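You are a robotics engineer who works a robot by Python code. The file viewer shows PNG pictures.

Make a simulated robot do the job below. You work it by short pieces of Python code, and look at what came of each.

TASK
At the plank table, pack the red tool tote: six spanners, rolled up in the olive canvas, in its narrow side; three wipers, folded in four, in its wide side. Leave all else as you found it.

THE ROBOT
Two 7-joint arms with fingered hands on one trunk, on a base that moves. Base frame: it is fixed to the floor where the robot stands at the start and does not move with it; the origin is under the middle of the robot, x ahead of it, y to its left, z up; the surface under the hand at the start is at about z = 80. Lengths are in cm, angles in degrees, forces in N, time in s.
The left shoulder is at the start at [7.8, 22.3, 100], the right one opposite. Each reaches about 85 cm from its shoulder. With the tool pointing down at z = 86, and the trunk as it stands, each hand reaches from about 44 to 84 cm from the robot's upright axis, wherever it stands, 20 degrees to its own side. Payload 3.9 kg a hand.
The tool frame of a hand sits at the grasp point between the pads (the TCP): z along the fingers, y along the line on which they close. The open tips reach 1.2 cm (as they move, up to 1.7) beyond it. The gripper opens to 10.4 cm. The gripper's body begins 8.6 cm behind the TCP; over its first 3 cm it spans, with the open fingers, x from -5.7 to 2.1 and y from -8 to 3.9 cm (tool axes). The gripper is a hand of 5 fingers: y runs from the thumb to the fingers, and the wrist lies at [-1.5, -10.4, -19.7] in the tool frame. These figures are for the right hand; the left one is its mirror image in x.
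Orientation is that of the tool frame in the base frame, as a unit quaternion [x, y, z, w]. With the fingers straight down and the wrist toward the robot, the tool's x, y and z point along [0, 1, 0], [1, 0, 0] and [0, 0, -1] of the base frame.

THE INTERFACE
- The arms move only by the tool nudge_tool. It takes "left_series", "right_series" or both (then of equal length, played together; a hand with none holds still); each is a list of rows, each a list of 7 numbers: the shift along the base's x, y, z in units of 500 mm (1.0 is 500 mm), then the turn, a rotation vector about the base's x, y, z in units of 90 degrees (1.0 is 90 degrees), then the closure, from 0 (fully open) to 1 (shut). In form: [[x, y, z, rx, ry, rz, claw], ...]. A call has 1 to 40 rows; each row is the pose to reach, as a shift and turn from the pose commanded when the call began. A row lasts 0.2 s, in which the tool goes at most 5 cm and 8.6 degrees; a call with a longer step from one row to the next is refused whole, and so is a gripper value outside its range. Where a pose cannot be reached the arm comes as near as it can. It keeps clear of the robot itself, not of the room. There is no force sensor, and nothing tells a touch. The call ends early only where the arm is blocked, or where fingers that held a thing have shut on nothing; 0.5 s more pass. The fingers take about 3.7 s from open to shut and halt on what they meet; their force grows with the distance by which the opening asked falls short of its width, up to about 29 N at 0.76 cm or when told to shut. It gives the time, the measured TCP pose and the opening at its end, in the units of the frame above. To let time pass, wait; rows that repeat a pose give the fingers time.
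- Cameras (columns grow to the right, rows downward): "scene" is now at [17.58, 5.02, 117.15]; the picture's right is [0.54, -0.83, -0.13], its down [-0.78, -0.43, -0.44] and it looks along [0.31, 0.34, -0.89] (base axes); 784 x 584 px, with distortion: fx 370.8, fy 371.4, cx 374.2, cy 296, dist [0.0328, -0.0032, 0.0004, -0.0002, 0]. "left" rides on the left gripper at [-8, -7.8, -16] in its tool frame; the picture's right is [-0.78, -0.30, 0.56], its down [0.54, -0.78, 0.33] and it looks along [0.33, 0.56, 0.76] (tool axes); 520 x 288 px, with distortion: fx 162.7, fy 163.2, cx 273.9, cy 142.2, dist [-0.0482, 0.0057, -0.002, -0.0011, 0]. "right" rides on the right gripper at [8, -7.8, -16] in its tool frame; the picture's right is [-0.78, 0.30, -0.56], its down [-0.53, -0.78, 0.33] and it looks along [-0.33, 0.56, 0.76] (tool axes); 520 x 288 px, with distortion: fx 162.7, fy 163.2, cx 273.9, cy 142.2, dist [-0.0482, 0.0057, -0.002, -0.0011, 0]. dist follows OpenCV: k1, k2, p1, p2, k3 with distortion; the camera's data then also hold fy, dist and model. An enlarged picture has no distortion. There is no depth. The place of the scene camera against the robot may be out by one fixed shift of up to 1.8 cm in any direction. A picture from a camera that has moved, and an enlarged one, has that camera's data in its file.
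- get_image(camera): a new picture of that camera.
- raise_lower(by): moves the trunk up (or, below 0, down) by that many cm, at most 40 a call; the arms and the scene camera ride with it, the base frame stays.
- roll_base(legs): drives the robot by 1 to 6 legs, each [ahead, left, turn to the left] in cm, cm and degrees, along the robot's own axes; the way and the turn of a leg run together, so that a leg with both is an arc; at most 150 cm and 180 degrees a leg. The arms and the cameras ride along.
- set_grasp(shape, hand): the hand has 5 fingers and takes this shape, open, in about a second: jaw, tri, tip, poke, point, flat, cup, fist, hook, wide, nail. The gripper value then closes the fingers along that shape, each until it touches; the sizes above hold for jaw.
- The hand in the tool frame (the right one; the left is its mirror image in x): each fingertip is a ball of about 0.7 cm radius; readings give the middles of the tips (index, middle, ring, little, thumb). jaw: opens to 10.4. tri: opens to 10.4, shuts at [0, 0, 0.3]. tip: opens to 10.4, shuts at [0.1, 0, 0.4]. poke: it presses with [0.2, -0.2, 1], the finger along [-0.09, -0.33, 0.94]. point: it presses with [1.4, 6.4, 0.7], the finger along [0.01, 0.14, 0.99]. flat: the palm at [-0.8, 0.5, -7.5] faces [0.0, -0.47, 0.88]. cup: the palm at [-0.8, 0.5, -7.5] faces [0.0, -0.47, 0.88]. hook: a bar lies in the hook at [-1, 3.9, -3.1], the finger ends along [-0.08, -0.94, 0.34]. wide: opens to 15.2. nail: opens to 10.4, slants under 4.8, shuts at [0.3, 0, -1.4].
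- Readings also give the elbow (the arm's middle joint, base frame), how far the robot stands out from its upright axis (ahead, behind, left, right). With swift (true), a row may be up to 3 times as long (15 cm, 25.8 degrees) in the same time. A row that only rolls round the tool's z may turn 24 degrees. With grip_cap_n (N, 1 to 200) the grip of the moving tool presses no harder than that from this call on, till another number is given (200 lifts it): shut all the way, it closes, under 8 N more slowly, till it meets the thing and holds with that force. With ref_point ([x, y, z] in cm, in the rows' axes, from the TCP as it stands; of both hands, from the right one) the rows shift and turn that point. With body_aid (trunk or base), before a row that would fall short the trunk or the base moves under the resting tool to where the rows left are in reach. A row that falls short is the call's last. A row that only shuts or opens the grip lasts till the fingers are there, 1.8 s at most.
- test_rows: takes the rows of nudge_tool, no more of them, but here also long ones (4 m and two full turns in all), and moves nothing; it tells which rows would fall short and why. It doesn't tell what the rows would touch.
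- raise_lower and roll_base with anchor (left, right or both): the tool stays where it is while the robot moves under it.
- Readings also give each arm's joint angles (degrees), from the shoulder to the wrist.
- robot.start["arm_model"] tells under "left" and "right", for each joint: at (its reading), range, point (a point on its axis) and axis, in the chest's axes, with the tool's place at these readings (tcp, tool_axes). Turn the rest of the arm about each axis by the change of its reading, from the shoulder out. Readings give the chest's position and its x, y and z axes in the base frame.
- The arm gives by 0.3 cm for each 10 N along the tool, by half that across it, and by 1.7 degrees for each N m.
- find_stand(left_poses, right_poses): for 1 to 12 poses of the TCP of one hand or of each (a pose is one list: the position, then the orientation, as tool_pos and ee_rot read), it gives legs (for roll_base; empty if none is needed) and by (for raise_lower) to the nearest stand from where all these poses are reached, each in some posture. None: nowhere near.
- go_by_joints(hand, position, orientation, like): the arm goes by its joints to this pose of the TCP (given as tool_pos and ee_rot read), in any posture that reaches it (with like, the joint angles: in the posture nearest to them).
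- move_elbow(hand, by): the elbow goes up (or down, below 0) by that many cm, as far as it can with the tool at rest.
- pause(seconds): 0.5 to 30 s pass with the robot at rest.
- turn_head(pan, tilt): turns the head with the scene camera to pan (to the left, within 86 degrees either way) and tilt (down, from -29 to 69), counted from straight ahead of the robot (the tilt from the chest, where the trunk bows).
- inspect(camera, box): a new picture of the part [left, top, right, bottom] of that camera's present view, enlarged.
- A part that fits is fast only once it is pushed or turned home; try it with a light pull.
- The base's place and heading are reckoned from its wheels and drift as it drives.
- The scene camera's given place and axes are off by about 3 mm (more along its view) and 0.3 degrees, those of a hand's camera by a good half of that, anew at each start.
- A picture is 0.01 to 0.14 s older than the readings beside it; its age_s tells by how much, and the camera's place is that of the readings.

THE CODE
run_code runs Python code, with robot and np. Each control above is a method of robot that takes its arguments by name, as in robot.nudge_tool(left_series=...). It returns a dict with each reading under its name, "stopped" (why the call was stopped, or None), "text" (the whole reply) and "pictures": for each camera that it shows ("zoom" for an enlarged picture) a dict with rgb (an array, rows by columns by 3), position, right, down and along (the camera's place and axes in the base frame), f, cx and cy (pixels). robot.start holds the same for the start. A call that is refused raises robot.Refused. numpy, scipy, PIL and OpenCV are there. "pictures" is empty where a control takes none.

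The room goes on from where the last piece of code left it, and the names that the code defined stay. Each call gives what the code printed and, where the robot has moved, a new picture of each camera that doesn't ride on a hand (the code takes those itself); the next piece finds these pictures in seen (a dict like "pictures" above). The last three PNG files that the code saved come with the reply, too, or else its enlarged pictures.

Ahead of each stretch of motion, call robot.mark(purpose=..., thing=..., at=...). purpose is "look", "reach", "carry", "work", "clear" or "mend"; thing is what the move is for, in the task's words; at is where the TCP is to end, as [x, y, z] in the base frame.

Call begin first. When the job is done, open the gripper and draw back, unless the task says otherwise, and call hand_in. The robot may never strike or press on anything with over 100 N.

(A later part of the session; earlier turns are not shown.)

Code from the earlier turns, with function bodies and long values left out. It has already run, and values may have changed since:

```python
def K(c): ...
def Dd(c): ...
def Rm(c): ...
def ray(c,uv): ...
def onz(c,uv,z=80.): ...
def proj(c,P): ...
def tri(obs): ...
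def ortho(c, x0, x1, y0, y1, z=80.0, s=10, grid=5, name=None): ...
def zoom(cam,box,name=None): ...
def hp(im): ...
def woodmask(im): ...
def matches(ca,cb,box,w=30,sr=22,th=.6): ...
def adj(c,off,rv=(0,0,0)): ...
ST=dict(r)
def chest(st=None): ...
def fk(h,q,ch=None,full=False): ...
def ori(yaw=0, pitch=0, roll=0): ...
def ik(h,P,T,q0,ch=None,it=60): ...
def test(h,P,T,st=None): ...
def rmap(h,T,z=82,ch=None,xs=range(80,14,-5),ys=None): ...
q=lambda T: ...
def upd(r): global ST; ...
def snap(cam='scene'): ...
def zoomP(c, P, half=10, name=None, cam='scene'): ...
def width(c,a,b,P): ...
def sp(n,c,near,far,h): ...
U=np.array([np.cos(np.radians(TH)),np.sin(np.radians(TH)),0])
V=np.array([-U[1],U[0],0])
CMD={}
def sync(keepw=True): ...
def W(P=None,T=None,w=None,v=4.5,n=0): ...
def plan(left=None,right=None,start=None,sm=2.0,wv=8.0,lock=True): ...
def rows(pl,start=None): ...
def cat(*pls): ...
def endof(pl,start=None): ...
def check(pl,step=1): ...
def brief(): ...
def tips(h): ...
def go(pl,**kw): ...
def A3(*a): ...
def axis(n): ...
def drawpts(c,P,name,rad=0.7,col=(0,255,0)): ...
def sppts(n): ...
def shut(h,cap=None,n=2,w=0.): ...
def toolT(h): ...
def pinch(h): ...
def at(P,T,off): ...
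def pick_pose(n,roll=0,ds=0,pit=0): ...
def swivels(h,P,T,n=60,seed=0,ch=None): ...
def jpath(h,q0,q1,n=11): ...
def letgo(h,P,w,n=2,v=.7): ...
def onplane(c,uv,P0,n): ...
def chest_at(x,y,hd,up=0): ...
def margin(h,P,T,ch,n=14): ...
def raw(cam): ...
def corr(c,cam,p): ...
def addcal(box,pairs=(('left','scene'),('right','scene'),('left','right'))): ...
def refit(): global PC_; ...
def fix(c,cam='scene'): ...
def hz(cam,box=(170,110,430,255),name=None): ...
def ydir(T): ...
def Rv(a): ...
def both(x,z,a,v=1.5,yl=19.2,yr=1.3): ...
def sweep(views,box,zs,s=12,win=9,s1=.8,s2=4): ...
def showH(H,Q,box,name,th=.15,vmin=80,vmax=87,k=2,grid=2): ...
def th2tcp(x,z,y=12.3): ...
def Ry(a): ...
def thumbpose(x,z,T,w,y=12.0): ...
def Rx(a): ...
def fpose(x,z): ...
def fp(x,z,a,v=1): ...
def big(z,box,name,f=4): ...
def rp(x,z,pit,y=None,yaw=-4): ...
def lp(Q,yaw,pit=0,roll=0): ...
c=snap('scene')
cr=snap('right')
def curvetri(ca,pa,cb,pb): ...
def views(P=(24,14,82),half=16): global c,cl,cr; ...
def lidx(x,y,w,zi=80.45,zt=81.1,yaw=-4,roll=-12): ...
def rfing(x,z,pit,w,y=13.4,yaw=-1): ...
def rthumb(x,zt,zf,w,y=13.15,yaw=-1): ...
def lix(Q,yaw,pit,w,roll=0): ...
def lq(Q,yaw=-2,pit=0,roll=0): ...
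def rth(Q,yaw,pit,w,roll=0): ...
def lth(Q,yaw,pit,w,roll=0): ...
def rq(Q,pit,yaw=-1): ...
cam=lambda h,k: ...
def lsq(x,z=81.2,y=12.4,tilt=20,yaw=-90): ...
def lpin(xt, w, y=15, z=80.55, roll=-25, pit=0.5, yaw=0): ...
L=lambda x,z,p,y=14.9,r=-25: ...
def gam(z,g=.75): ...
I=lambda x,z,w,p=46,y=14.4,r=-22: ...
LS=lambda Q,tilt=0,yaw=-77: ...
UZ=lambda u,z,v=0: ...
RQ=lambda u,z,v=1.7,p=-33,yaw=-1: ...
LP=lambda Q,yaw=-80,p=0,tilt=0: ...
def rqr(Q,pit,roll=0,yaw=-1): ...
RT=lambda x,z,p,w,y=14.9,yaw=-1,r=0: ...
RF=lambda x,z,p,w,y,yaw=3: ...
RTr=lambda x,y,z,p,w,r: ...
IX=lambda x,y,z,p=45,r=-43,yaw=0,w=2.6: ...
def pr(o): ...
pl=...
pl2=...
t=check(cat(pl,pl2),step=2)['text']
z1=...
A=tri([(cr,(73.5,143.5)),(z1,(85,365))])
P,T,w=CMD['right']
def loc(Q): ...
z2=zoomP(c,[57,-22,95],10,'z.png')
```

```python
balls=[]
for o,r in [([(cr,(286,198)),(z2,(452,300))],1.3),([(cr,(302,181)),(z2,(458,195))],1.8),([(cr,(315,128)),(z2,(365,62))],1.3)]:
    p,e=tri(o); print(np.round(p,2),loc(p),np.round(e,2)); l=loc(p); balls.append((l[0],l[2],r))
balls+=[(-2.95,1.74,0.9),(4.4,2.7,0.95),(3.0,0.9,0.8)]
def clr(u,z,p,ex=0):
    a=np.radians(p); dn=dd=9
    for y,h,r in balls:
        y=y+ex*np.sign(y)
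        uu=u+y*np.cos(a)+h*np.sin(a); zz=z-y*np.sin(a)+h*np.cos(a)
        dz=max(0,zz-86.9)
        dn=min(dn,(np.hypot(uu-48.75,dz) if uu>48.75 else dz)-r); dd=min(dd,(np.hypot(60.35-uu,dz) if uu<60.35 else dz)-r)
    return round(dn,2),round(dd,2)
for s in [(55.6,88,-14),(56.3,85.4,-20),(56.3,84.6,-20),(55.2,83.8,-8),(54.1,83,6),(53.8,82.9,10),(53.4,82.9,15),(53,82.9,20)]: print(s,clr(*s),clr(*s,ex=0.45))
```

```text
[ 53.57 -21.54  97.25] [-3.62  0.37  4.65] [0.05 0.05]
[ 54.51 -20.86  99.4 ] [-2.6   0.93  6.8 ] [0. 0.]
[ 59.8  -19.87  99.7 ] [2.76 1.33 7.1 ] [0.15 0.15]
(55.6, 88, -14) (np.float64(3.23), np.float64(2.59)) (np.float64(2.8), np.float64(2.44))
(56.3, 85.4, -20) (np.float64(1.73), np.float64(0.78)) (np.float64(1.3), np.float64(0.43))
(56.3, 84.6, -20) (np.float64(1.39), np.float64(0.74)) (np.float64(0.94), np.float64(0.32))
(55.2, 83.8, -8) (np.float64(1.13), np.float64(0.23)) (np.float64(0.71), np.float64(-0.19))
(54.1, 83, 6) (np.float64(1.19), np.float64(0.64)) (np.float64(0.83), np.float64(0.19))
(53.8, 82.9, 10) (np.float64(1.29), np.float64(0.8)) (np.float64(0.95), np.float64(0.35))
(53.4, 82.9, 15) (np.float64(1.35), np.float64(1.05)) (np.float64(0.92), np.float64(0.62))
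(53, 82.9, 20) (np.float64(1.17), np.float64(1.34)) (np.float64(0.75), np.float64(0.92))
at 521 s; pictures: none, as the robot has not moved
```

```python
def UVp(u,v,z): return u*U+v*V+np.array([0,0,z])
v0=float(CMD['right'][0]@V); print(v0,[ (s,clr(*s)) for s in [(56.1,85,-22),(56.1,84.5,-22),(54.7,83.8,-10),(53.6,83,3)]])
robot.mark(purpose="carry",thing="canvas roll with the spanners",at=list(np.round(UVp(53.6,v0-1,83),1)))
pl=plan(right=[W(UVp(55.3,v0-0.5,89),ori(7.5,-7,-4),0.4,v=1.1),W(UVp(56.1,v0-1,85.6),ori(7.5,-21,-4),0.4,v=0.8),W(UVp(56.1,v0-1,85.1),ori(7.5,-23,-4),0.4,v=0.6)],sm=1,wv=3.5)
t=check(pl)['text']; print(t[:200])
if 'every row' in t:
    go(pl,grip_cap_n=16)
    views(); brief(); print(tips('right'))
    z1=zoomP(c,[57,-22,84],20,'z.png')
    big(cr,(90,50,370,280),'r.png',4)
```

```text
-27.74203318415464 [((56.1, 85, -22), (np.float64(1.19), np.float64(1.01))), ((56.1, 84.5, -22), (np.float64(1.02), np.float64(1.01))), ((54.7, 83.8, -10), (np.float64(0.49), np.float64(0.86))), ((53.6, 83, 3), (np.float64(0.45), np.float64(1.26)))]
rows 10 step 1 | every row is in reach
every row is in reach
right fingertips at the last pose, as now bent (base frame): [[60.4, -21.3, 85.7], [60.4, -23.0, 85.7], [60.4, -24.7, 86.1], [60.5, -26.2, 87.3], [57.3, -22.1, 84.4]]
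t 523.2 rows 10 wall 31
left [19.06, 31.08, 89.57] ypr [  0.05  38.2  -35.09] w 2.53 q [77.1, 65.4, -86.7, 106.1, 103.1, -63.7, 49.4] elb [-5.7, 58.9, 112.9] err [-0.01 -0.13  0.08]
right [58.85, -22.14, 85.27] ypr [  7.63 -23.05  -4.13] w 2.28 q [79.7, 43.5, -101.6, 59.9, -151.0, 19.5, -112.4] elb [15.0, -34.0, 111.0] err [-0.1   0.17  0.17]
[[ 60.26 -21.3   85.66]
 [ 60.31 -23.14  85.76]
 [ 60.41 -24.79  86.12]
 [ 60.44 -26.1   87.43]
 [ 57.3  -22.2   84.45]]
at 523 s; pictures: scene, h.png, z.png, r.png
```

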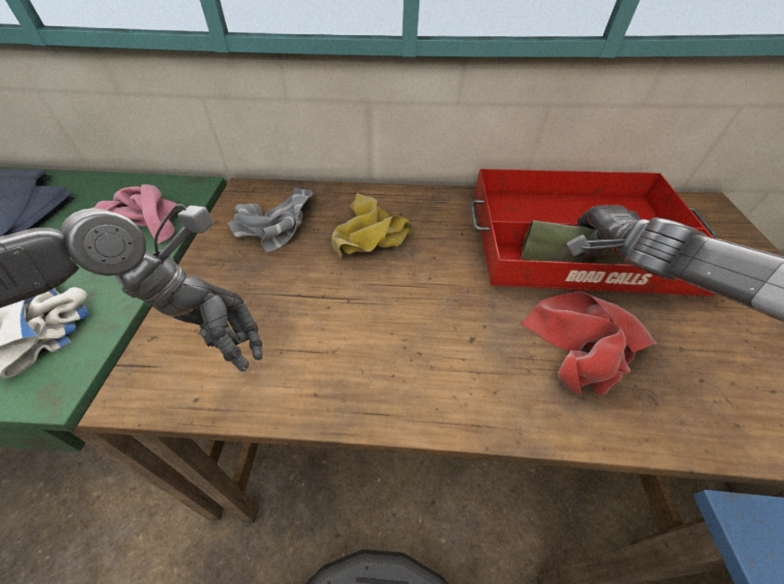

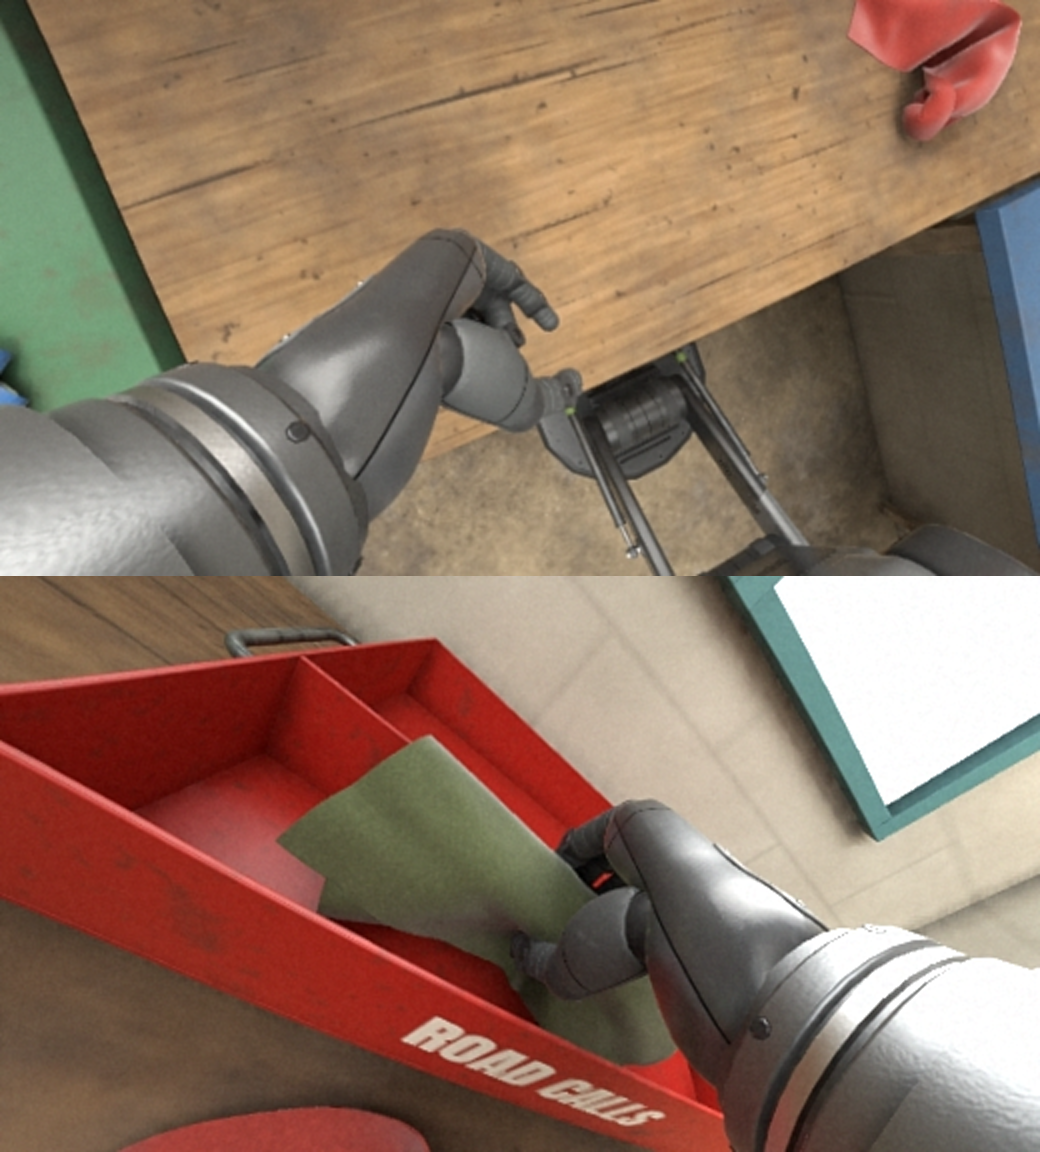

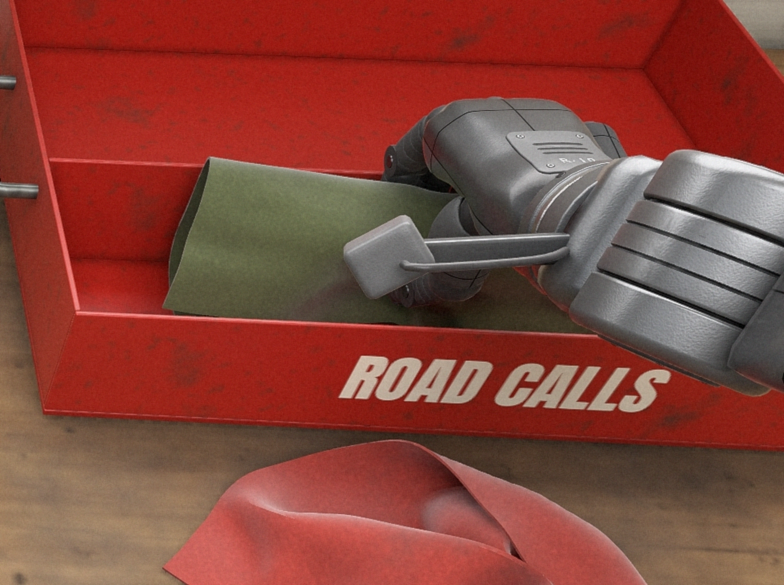

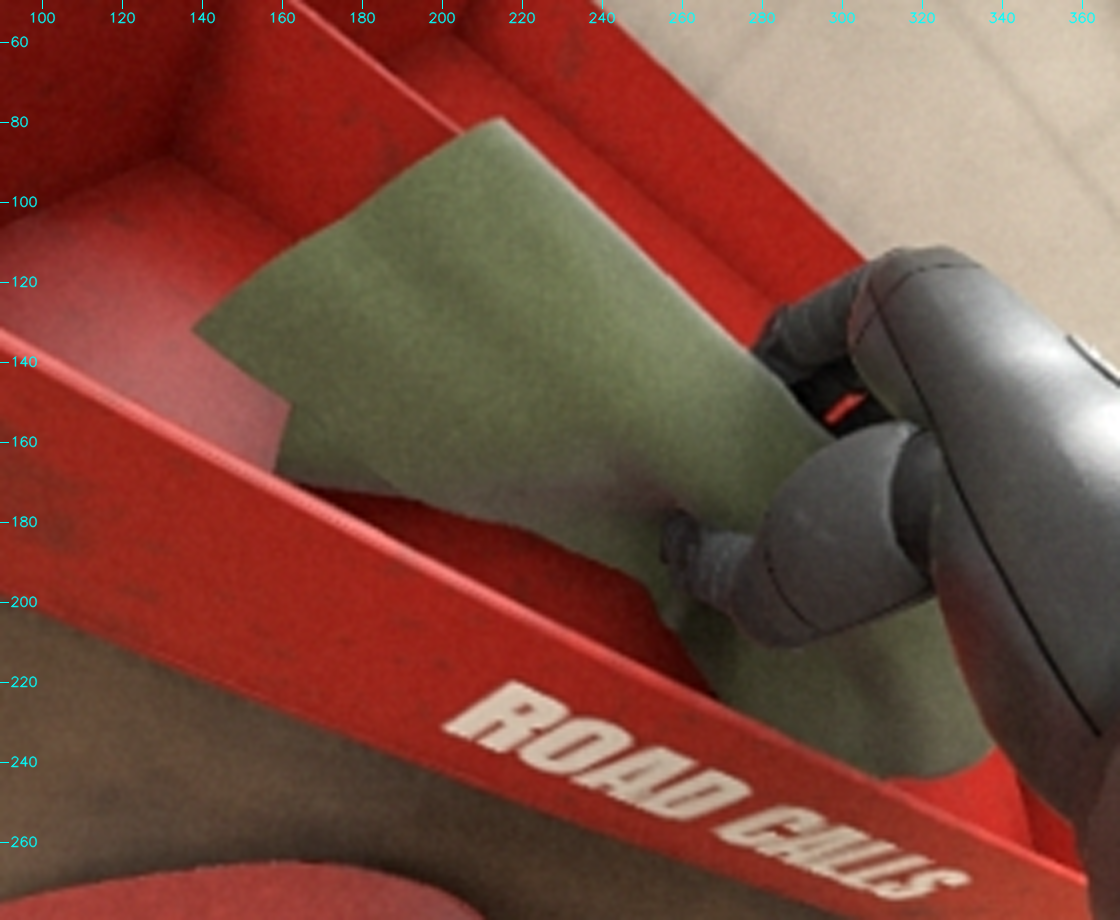

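```python
v1=v0-1
pl=plan(right=[W(UVp(56.1,v1,84.3),ori(7.5,-23,-3.5),0.4,v=0.5),W(UVp(55.15,v1,83.6),ori(7.5,-13,-3),0.4,v=0.5),W(UVp(53.7,v1,82.85),ori(7.5,5,-2),0.4,v=0.6)],sm=0,wv=4)
print([clr(*s) for s in [(56.1,84.3,-23),(55.15,83.6,-13),(53.7,82.85,5)]])
t=check(pl)['text']; print(t[:200])
if 'every row' in t:
    go(pl,grip_cap_n=16)
    views(); brief(); print(tips('right'))
    z1=zoomP(c,[57,-22,84],20,'z.png')
    big(cr,(90,50,370,280),'r.png',4)
```

```text
[(np.float64(0.92), np.float64(1.04)), (np.float64(0.57), np.float64(0.6)), (np.float64(0.67), np.float64(1.08))]
rows 9 step 1 | every row is in reach
every row is in reach
right fingertips at the last pose, as now bent (base frame): [[57.9, -21.6, 82.6], [58.0, -23.3, 82.7], [58.2, -25.0, 83.1], [58.9, -26.4, 84.2], [54.7, -22.4, 82.9]]
t 525.6 rows 9 wall 27
left [19.01, 31.15, 89.58] ypr [ -0.04  38.15 -35.09] w 2.53 q [77.2, 65.3, -86.6, 106.1, 103.1, -63.7, 49.4] elb [-5.7, 58.9, 112.9] err [-0.06 -0.06  0.09]
right [56.57, -22.2, 83.35] ypr [ 7.74  2.58 -2.1 ] w 2.23 q [82.5, 32.7, -99.0, 38.1, -90.1, 40.3, -172.8] elb [18.1, -28.5, 111.6] err [0.   0.38 0.5 ]
[[ 58.16 -21.43  82.93]
 [ 58.3  -23.    83.15]
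 [ 58.38 -24.82  83.5 ]
 [ 58.74 -26.19  84.67]
 [ 55.06 -22.33  83.25]]
at 526 s; pictures: scene, h.png, z.png, r.png
```

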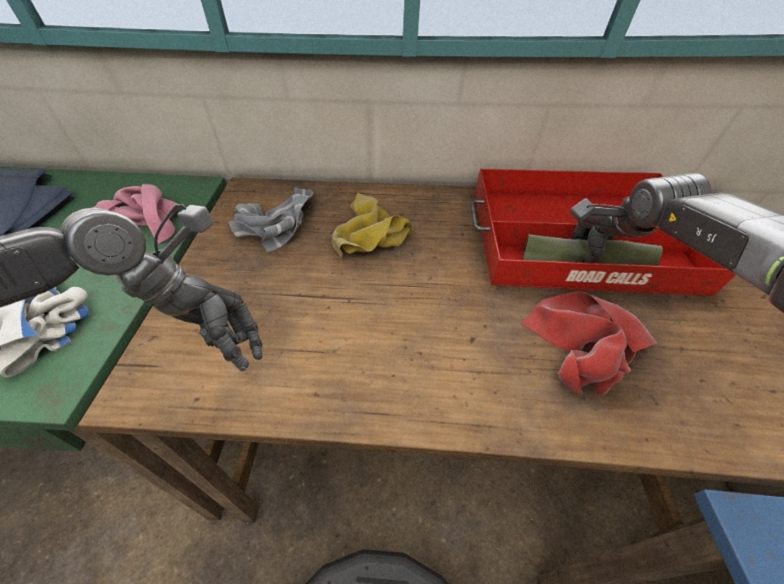

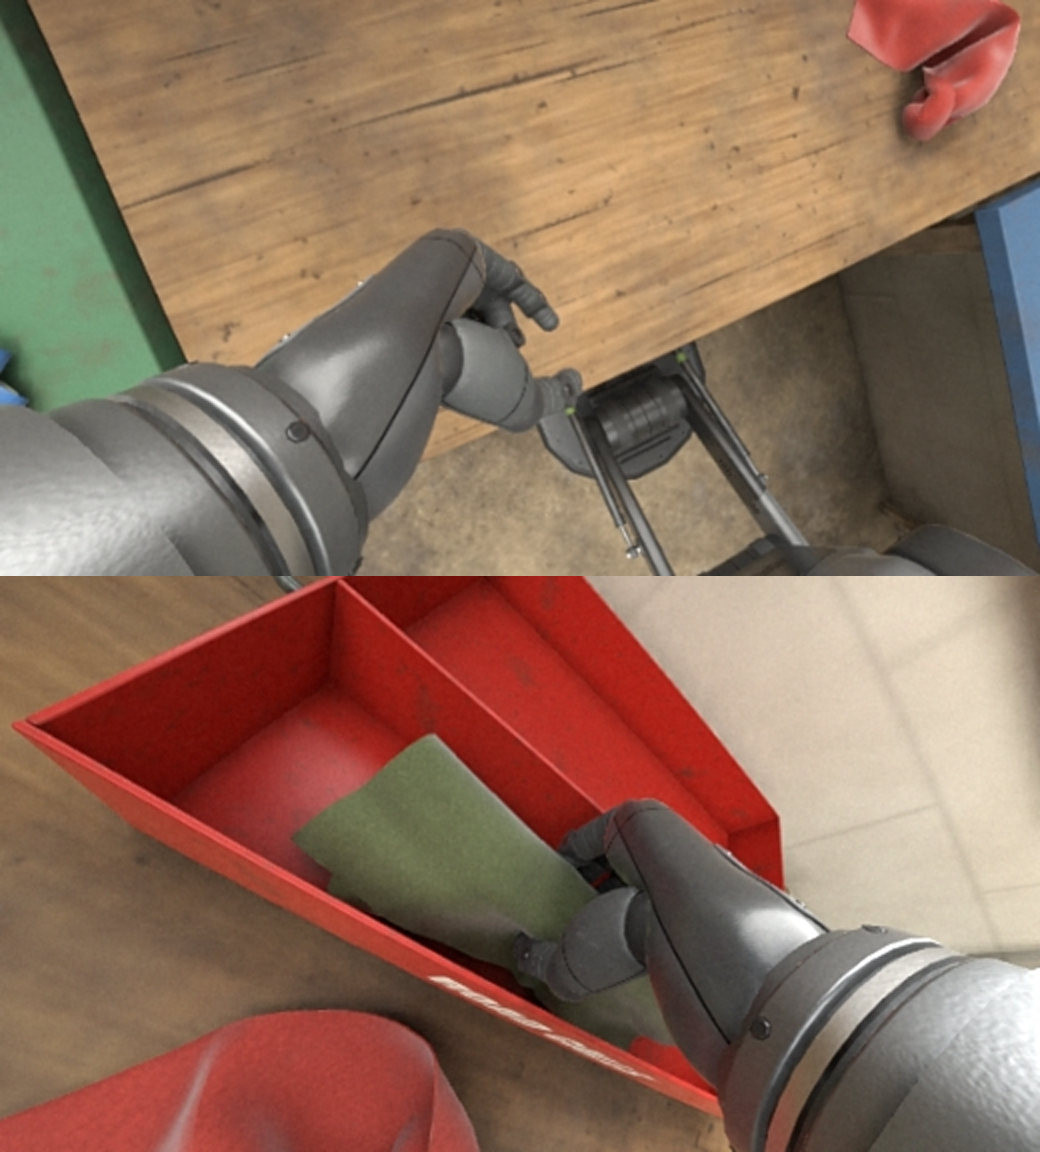

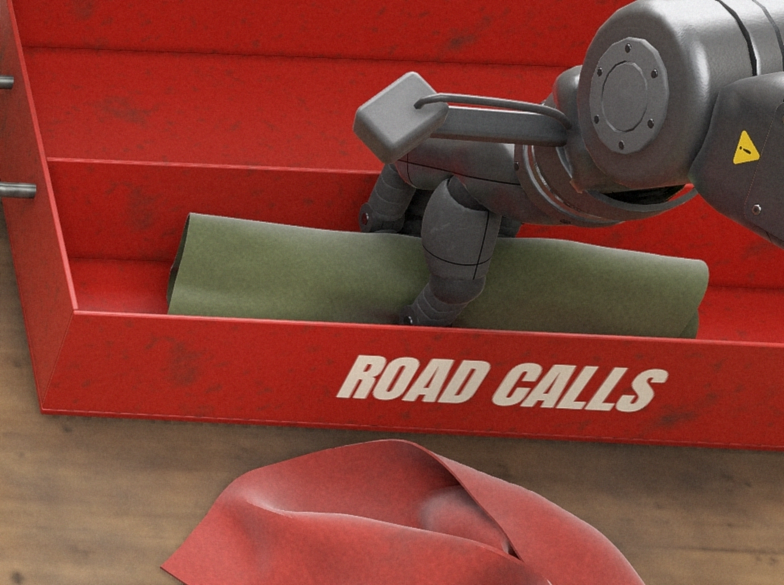

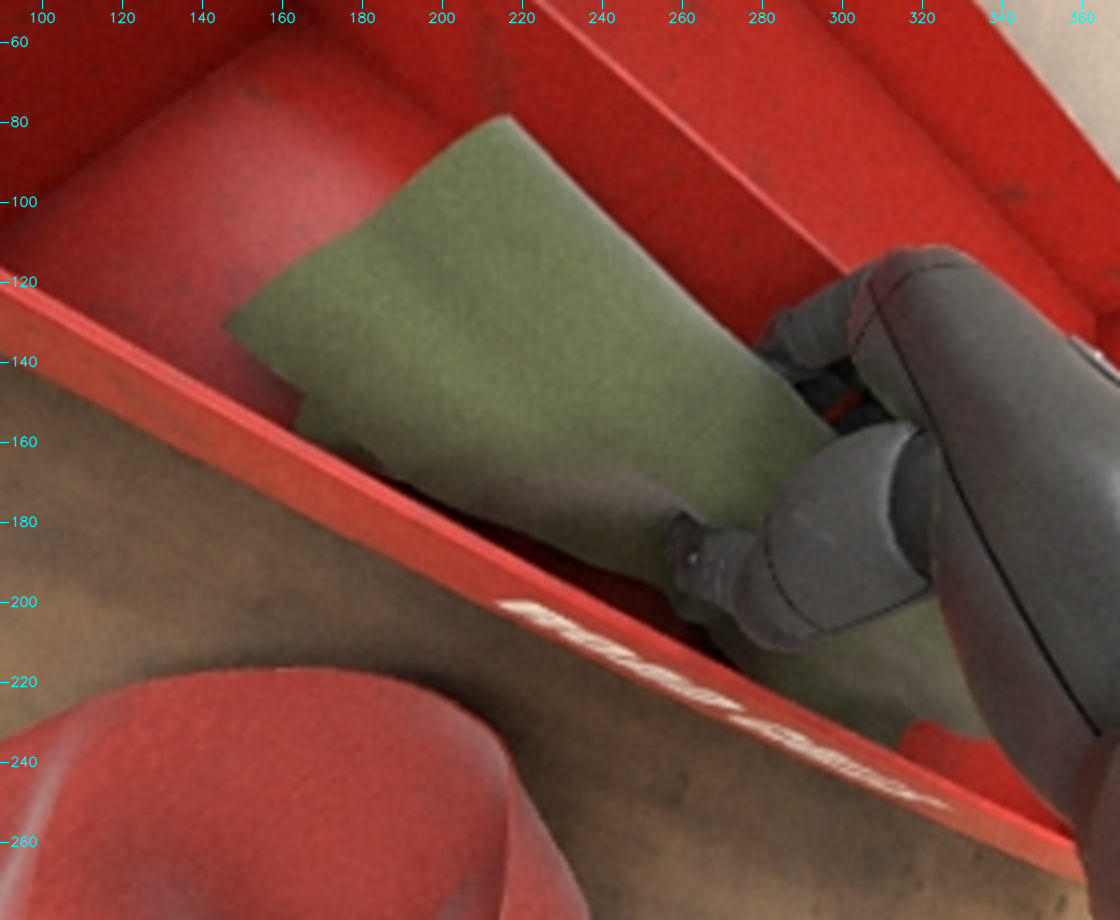

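```python
print([clr(*s) for s in [(54.1,83.2,0,0.55),(54.2,83.2,0,0.55),(54.2,84.5,0,0.9),(54.2,85.5,0,1.2)]])
robot.mark(purpose="clear",thing="canvas roll with the spanners",at=list(np.round(UVp(54.1,v1,91),1)))
pl=plan(right=[W(UVp(53.8,v1,83.1),ori(7.5,1.5,-2),1.6,n=1),W(UVp(53.9,v1,83.1),ori(7.5,1,-2),2.4,n=1),W(UVp(54.0,v1,83.1),ori(7.5,0.5,-2),2.9,n=1),W(UVp(54.05,v1,83.1),ori(7.5,0,-2),3.4,n=1),W(UVp(54.1,v1,83.1),ori(7.5,0,-2),3.9,n=1),W(UVp(54.15,v1,83.1),ori(7.5,0,-2),4.4,n=1)],sm=0)
go(pl,grip_cap_n=16)
views(); brief(); print(tips('right'))
z1=zoomP(c,[57,-22,84],20,'z.png')
big(cr,(90,50,370,280),'r.png',4)
```

```text
[(np.float64(0.21), np.float64(0.35)), (np.float64(0.29), np.float64(0.25)), (np.float64(0.7), np.float64(-0.05)), (np.float64(0.44), np.float64(0.46))]
t 528.1 rows 8 wall 28
left [19.03, 31.13, 89.58] ypr [ -0.04  38.15 -35.09] w 2.53 q [77.2, 65.3, -86.6, 106.1, 103.1, -63.7, 49.4] elb [-5.7, 58.9, 112.9] err [-0.04 -0.08  0.09]
right [57.0, -22.3, 83.41] ypr [ 7.43 -2.38 -2.18] w 4.41 q [82.7, 36.0, -101.2, 44.6, -95.5, 33.9, -165.2] elb [17.3, -30.2, 111.8] err [-0.02  0.23  0.31]
[[ 59.85 -21.36  83.11]
 [ 59.96 -23.02  83.22]
 [ 60.25 -24.65  83.65]
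 [ 60.56 -26.01  84.85]
 [ 53.81 -22.74  83.  ]]
at 529 s; pictures: scene, h.png, z.png, r.png
```

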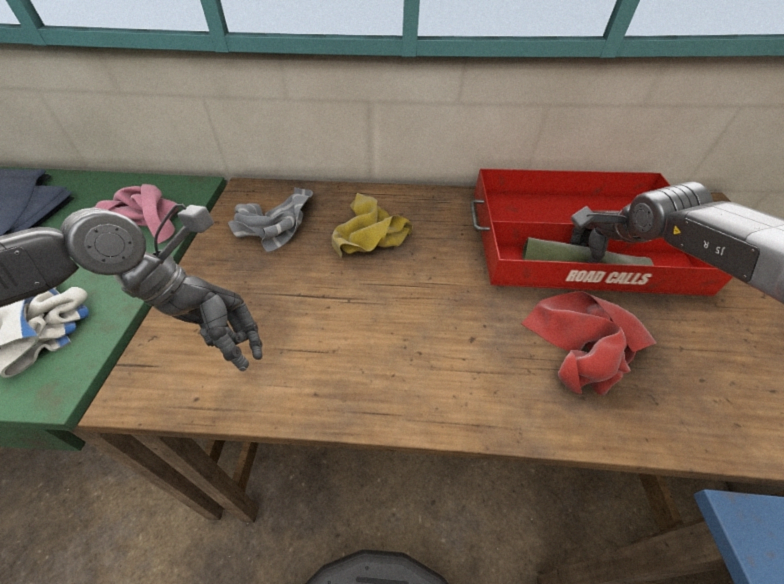

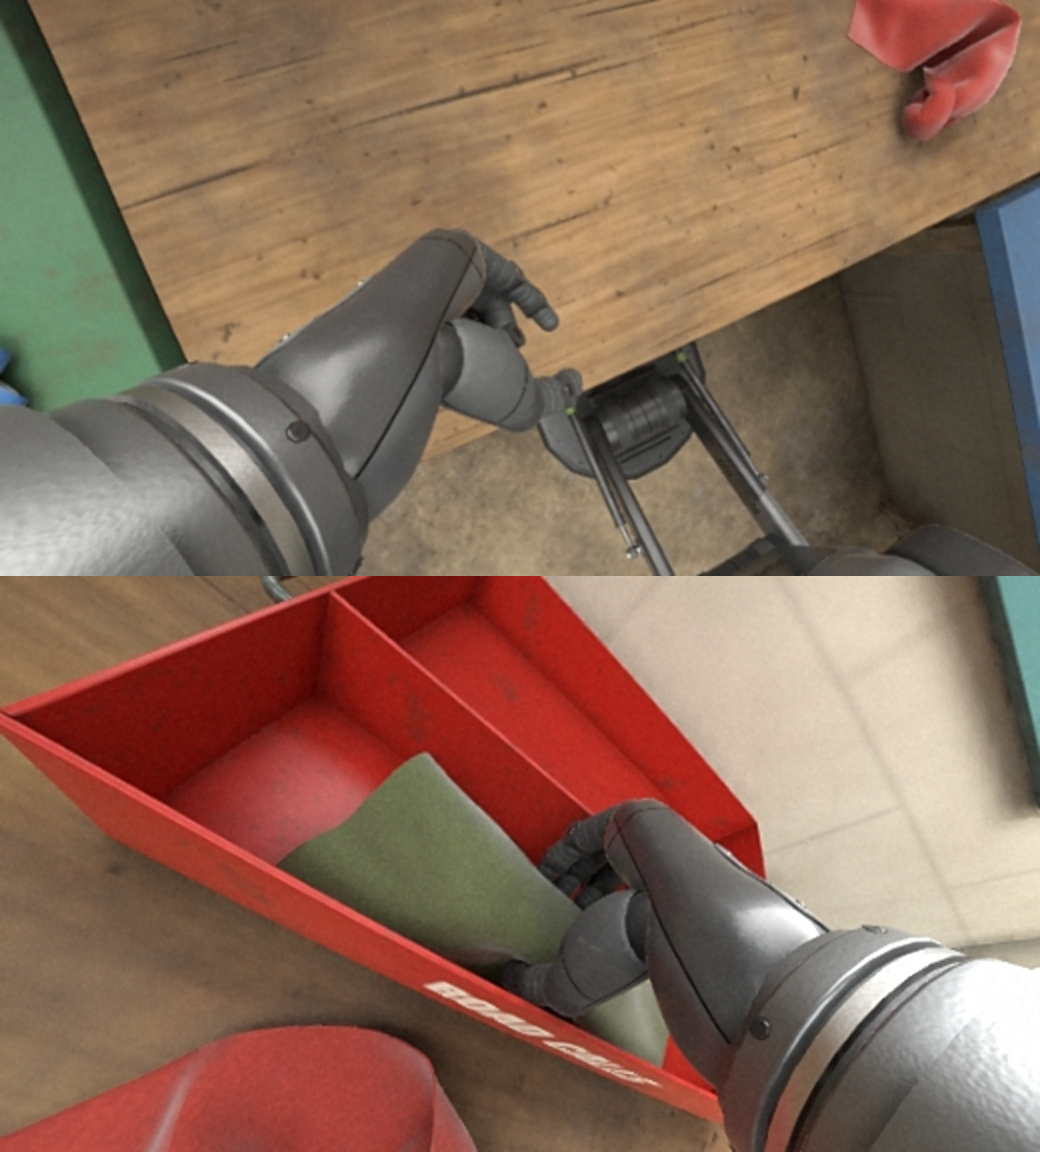

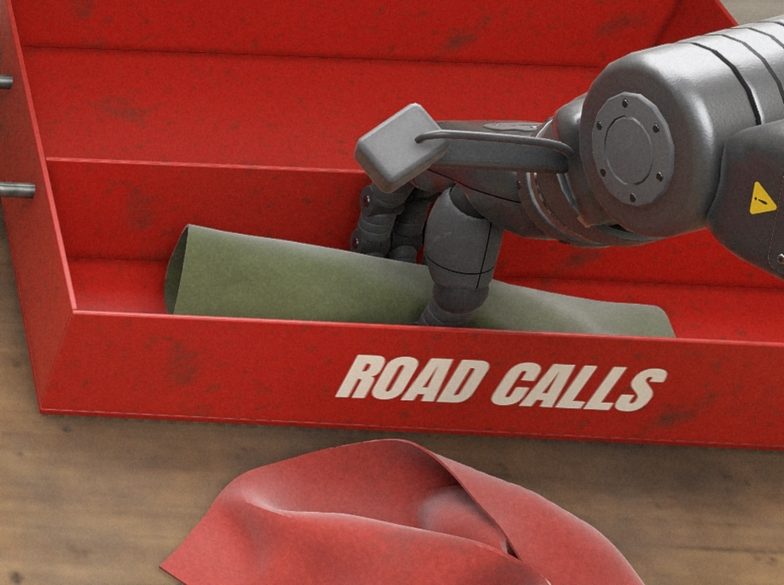

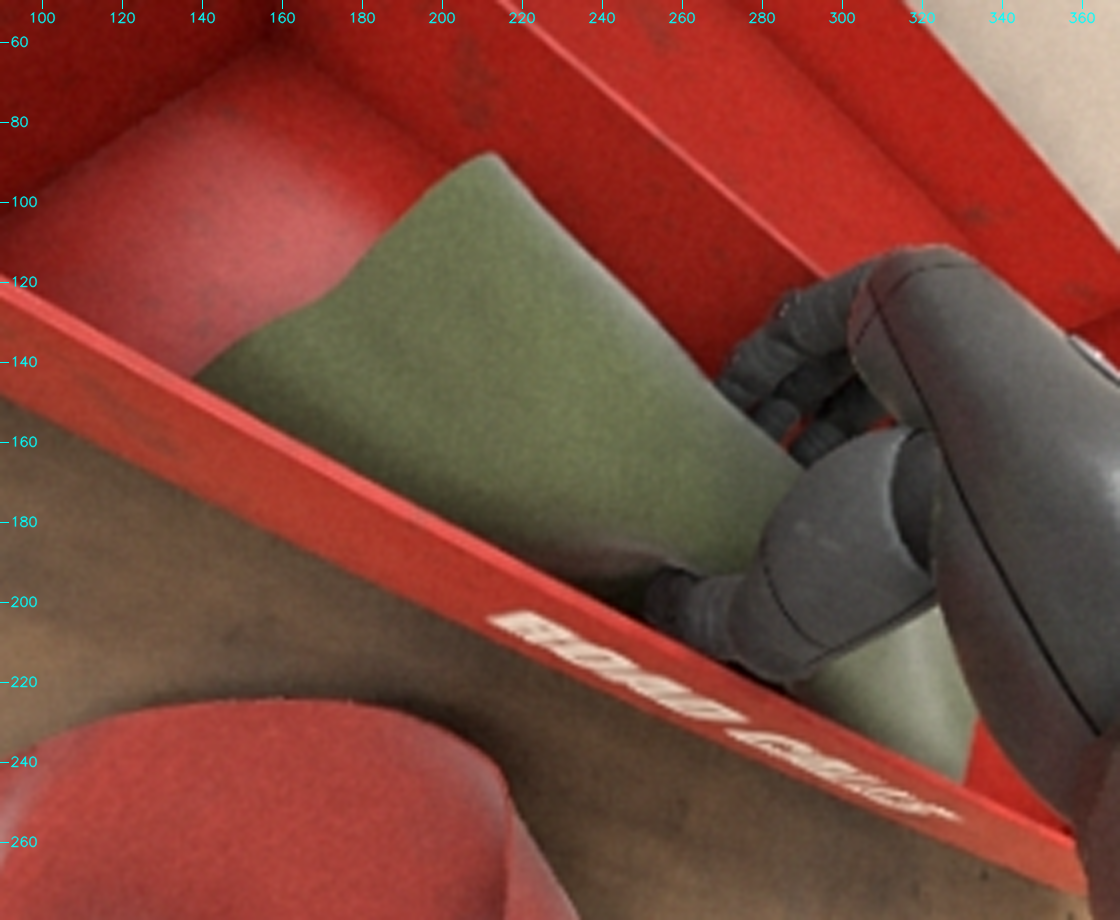

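```python
pl=plan(right=[W(UVp(54.1,v1,85.5),ori(7.5,-2,-2),4.4,v=0.7),W(UVp(54.1,v1,88),ori(7.5,-2,-1),5.2,v=1.2),W(UVp(54.1,v1,92),ori(7.5,-2,0),5.6,v=2)],sm=1)
go(pl)
views(); brief()
z1=zoomP(c,[57,-22,84],20,'z.png')
zr=hz('right',(60,60,400,248),'r.png')
```

```text
t 530.7 rows 9 wall 39
left [19.03, 31.12, 89.58] ypr [ -0.04  38.15 -35.09] w 2.53 q [77.2, 65.3, -86.6, 106.1, 103.1, -63.7, 49.4] elb [-5.7, 58.9, 112.9] err [-0.04 -0.09  0.09]
right [56.94, -22.29, 92.29] ypr [ 7.23 -4.28 -0.35] w 5.52 q [91.3, 41.7, -100.0, 54.2, -96.7, 40.7, -161.9] elb [16.2, -33.0, 116.0] err [-0.03  0.24  0.29]
at 531 s; pictures: scene, h.png, z.png, r.png
```

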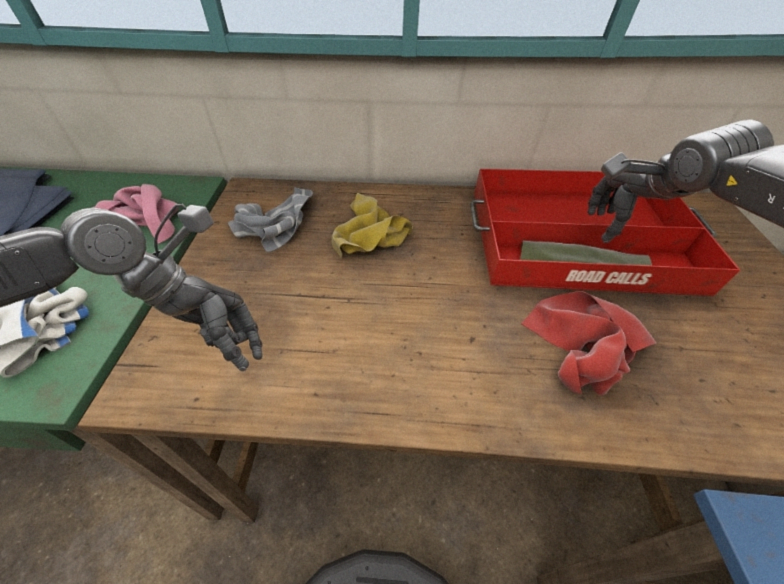

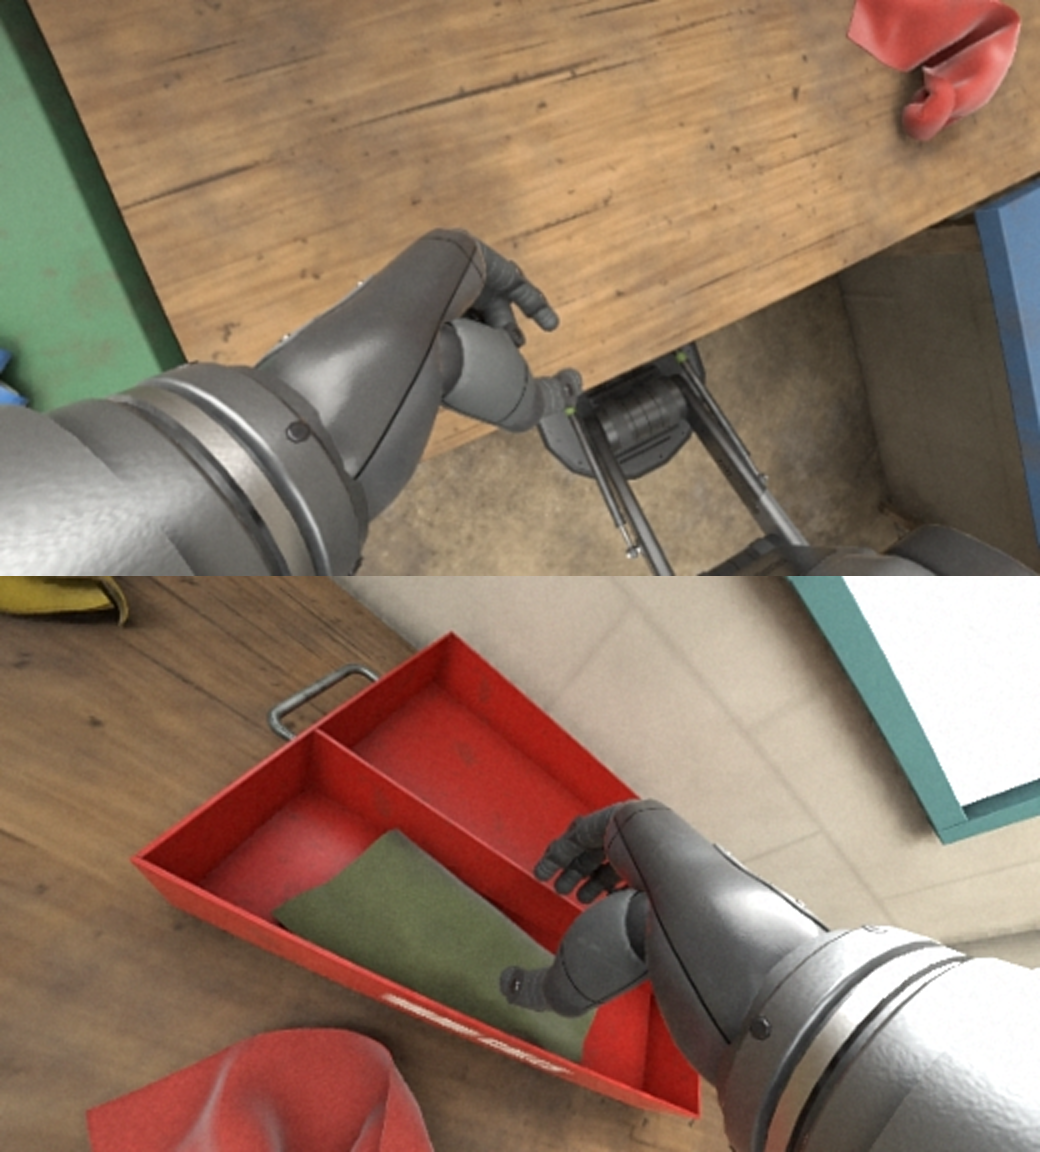

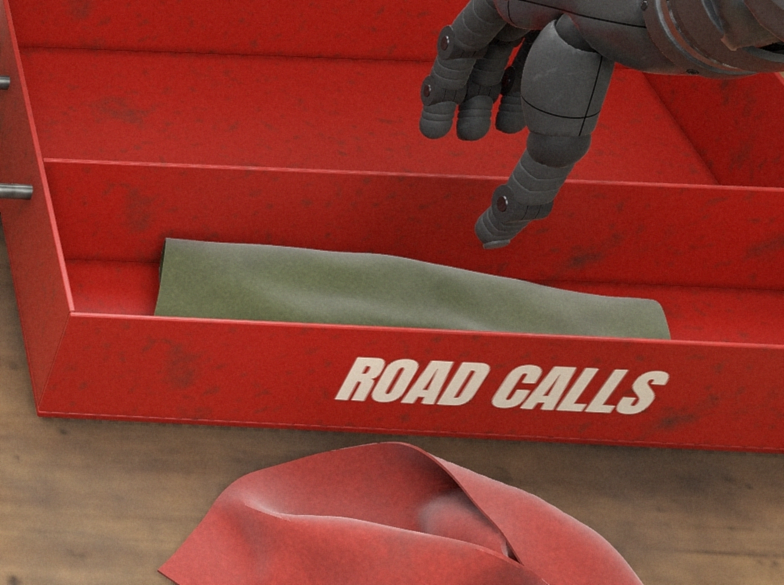

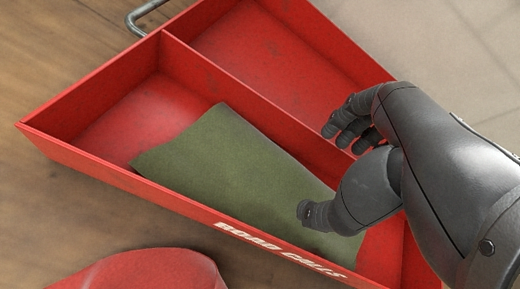

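```python
sync()
def uvz(p): return np.round([p@U,p@V,p[2]],2)
p,e=tri([(cr,(197,127)),(z1,(166,238))]); print(uvz(p),e)
for zz in [80.5,81.5,82.5,83.5]: print(zz,uvz(onz(cr,(136.5,170),zz)),uvz(onz(z1,(655,299),zz)),uvz(onz(z1,(390,255),zz)))
print(uvz(onz(cr,(65.5,142),87)),uvz(onz(cr,(349.5,270),87)))
zr=hz('right',(110,110,330,260),'r.png')
from PIL import Image
Image.fromarray(gam(zr,0.7)['rgb'] if isinstance(gam(zr,0.7),dict) else gam(zr,0.7)).resize((1040,576),Image.LANCZOS).save('r.png')
z3=zoomP(c,[55,-11,82],7,'z.png')
```

```text
[ 59.74 -18.22  82.49] [0.0001697354275692929, 0.00016973542754983667]
80.5 [ 50.3  -15.38  80.5 ] [ 58.95 -44.37  80.5 ] [ 61.61 -31.28  80.5 ]
81.5 [ 50.1  -15.57  81.5 ] [ 57.78 -43.4   81.5 ] [ 60.39 -30.55  81.5 ]
82.5 [ 49.91 -15.77  82.5 ] [ 56.6  -42.43  82.5 ] [ 59.17 -29.82  82.5 ]
83.5 [ 49.71 -15.96  83.5 ] [ 55.43 -41.46  83.5 ] [ 57.95 -29.09  83.5 ]
[ 48.4  -10.62  87.  ] [ 48.66 -52.42  87.  ]
at 531 s; pictures: r.png, z.png
```

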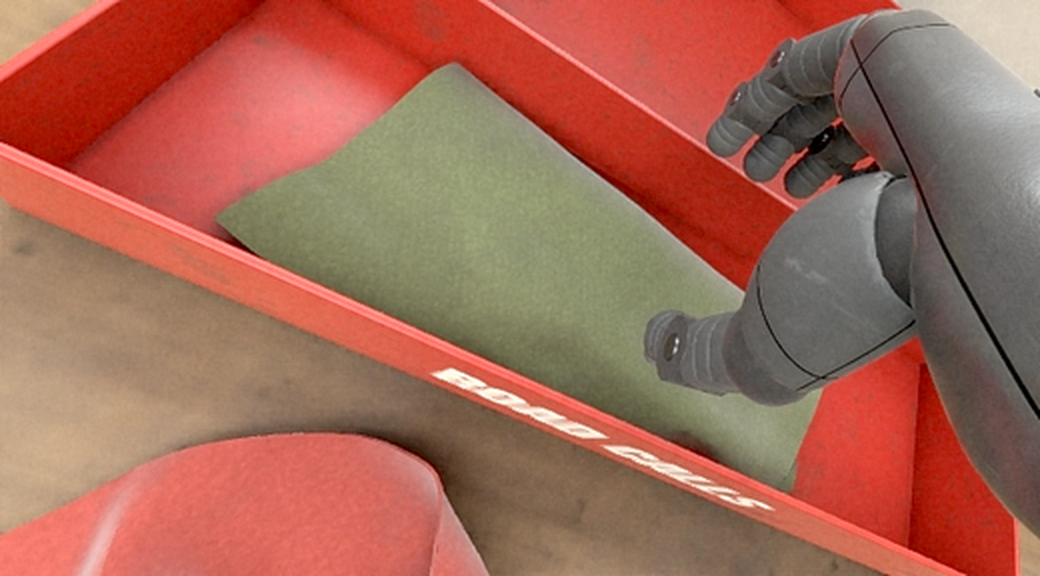

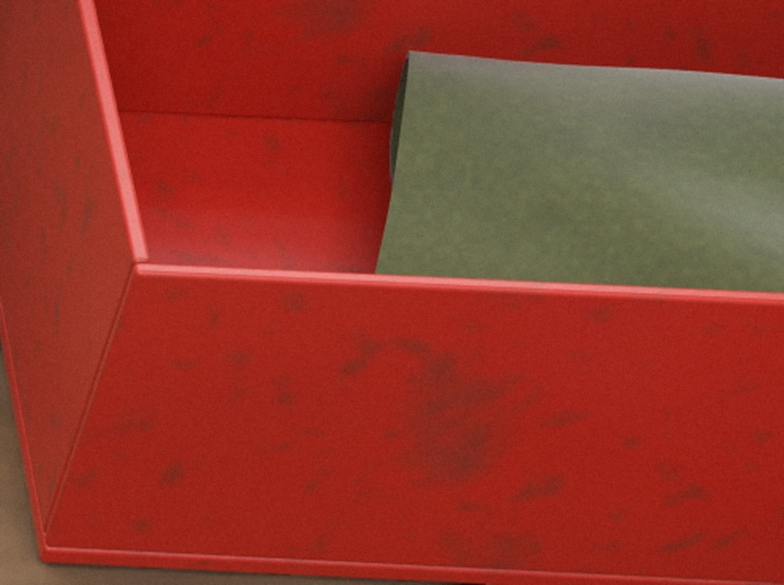

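```python
for (u,v,z,yaw,p,r) in [(60,-14,92,0,0,0),(57,-14,92,-25,0,0),(56,-12,92,-25,10,0),(56,-14,92,-10,15,0),(58,-12,91.5,-20,5,-10),(57,-12,91.5,-30,5,-10)]:
    P=UVp(u,v,z);T=ori(yaw,p,r)
    pl=plan(right=[W(P,T,5.5,v=3)])
    t=check(pl)['text']
    cp=cam('right',[P,T])
    print((u,v,z,yaw,p,r),uvz(np.array(cp if not isinstance(cp,dict) else cp['position'])),t[:110].replace('\n',' '))
```

```text
rows 8 step 1 | every row is in reach
(60, -14, 92, 0, 0, 0) [ 53.14  -5.18 108.  ] every row is in reach right fingertips at the last pose, as now bent (base frame): [[64.7, -6.6, 91.6], [64.7,
rows 7 step 1 | every row is in reach
(57, -14, 92, -25, 0, 0) [ 54.51  -3.11 108.  ] every row is in reach right fingertips at the last pose, as now bent (base frame): [[61.7, -8.5, 91.6], [61.0,
rows 8 step 1 | every row is in reach
(56, -12, 92, -25, 10, 0) [ 55.98  -2.62 109.11] every row is in reach right fingertips at the last pose, as now bent (base frame): [[60.3, -6.6, 91.0], [59.6,
rows 7 step 1 | right hand would fall short: row 6, 7 (row 6: joint 4 at its end (1 is at the shoulder); short by 0.7 cm and 1.0 degrees; the last pose is in reach with the trunk moved by -5.0 cm; with body_aid the robot looks for a place from which the rows are in reach)
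(56, -14, 92, -10, 15, 0) [ 55.    -5.37 109.47] right hand would fall short: row 6, 7 (row 6: joint 4 at its end (1 is at the shoulder); short by 0.7 cm and 1
rows 8 step 1 | right hand would fall short: row 7, 8 (row 7: the arm is stretched; short by 1.7 cm and 3.0 degrees; the last pose is in reach with the trunk moved by -10.0 cm; with body_aid the robot looks for a place from which the rows are in reach)
(58, -12, 91.5, -20, 5, -10) [ 56.9    0.44 106.49] right hand would fall short: row 7, 8 (row 7: the arm is stretched; short by 1.7 cm and 3.0 degrees; the last 
rows 8 step 1 | right hand would fall short: row 7, 8 (row 7: joint 4 at its end (1 is at the shoulder); short by 1.7 cm and 4.0 degrees; the last pose is in reach with the trunk moved by -10.0 cm; with body_aid the robot looks for a place from which the rows are in reach)
(57, -12, 91.5, -30, 5, -10) [ 58.08   0.45 106.49] right hand would fall short: row 7, 8 (row 7: joint 4 at its end (1 is at the shoulder); short by 1.7 cm and 4
at 531 s; pictures: scene
```

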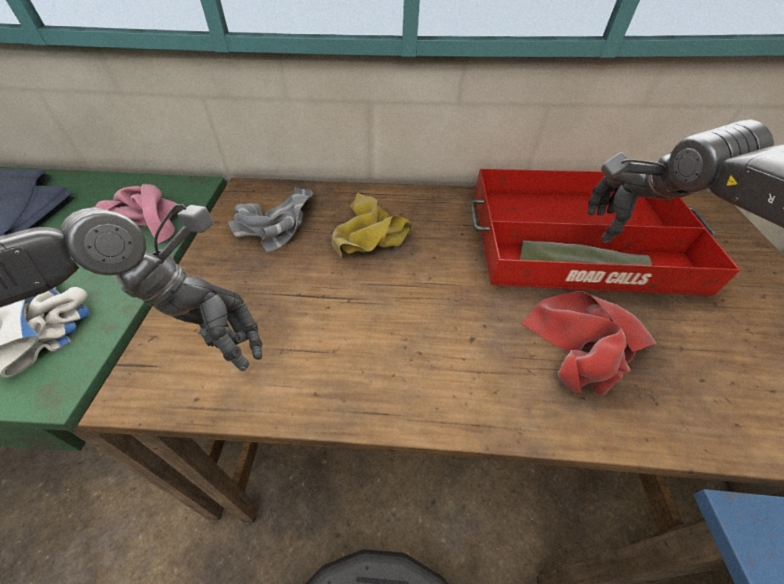

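```python
robot.mark(purpose="look",thing="canvas roll in the narrow side",at=list(np.round(UVp(58,-14,91.5),1)))
crA=cr; zA=zr; zS=zoomP(c,[57,-22,83],16,'z.png')
go(plan(right=[W(UVp(58,-14,91.5),ori(-14,0,0),3.0,v=3.5)]))
views(); brief()
q=proj(cr,UVp(54,-26,82)); print(q)
zr=hz('right',(int(q[0])-110,int(q[1])-70,int(q[0])+110,int(q[1])+52),'r.png')
g=gam(zr,0.7); Image.fromarray(g['rgb'] if isinstance(g,dict) else g).resize((1040,576),Image.LANCZOS).save('r.png')
```

```text
t 532.6 rows 7 wall 4
left [19.02, 31.18, 89.57] ypr [ -0.14  38.15 -35.16] w 2.53 q [77.2, 65.4, -86.6, 106.2, 103.1, -63.7, 49.4] elb [-5.7, 58.9, 112.9] err [-0.01  0.06 -0.01]
right [59.22, -7.42, 91.51] ypr [-13.9   -0.32   0.04] w 3.0 q [91.6, 14.7, -104.5, 36.1, -107.9, 54.5, -126.9] elb [20.9, -18.5, 115.8] err [0.02 0.03 0.01]
[295.67 210.91]
at 533 s; pictures: scene, z.png, h.png, r.png
```

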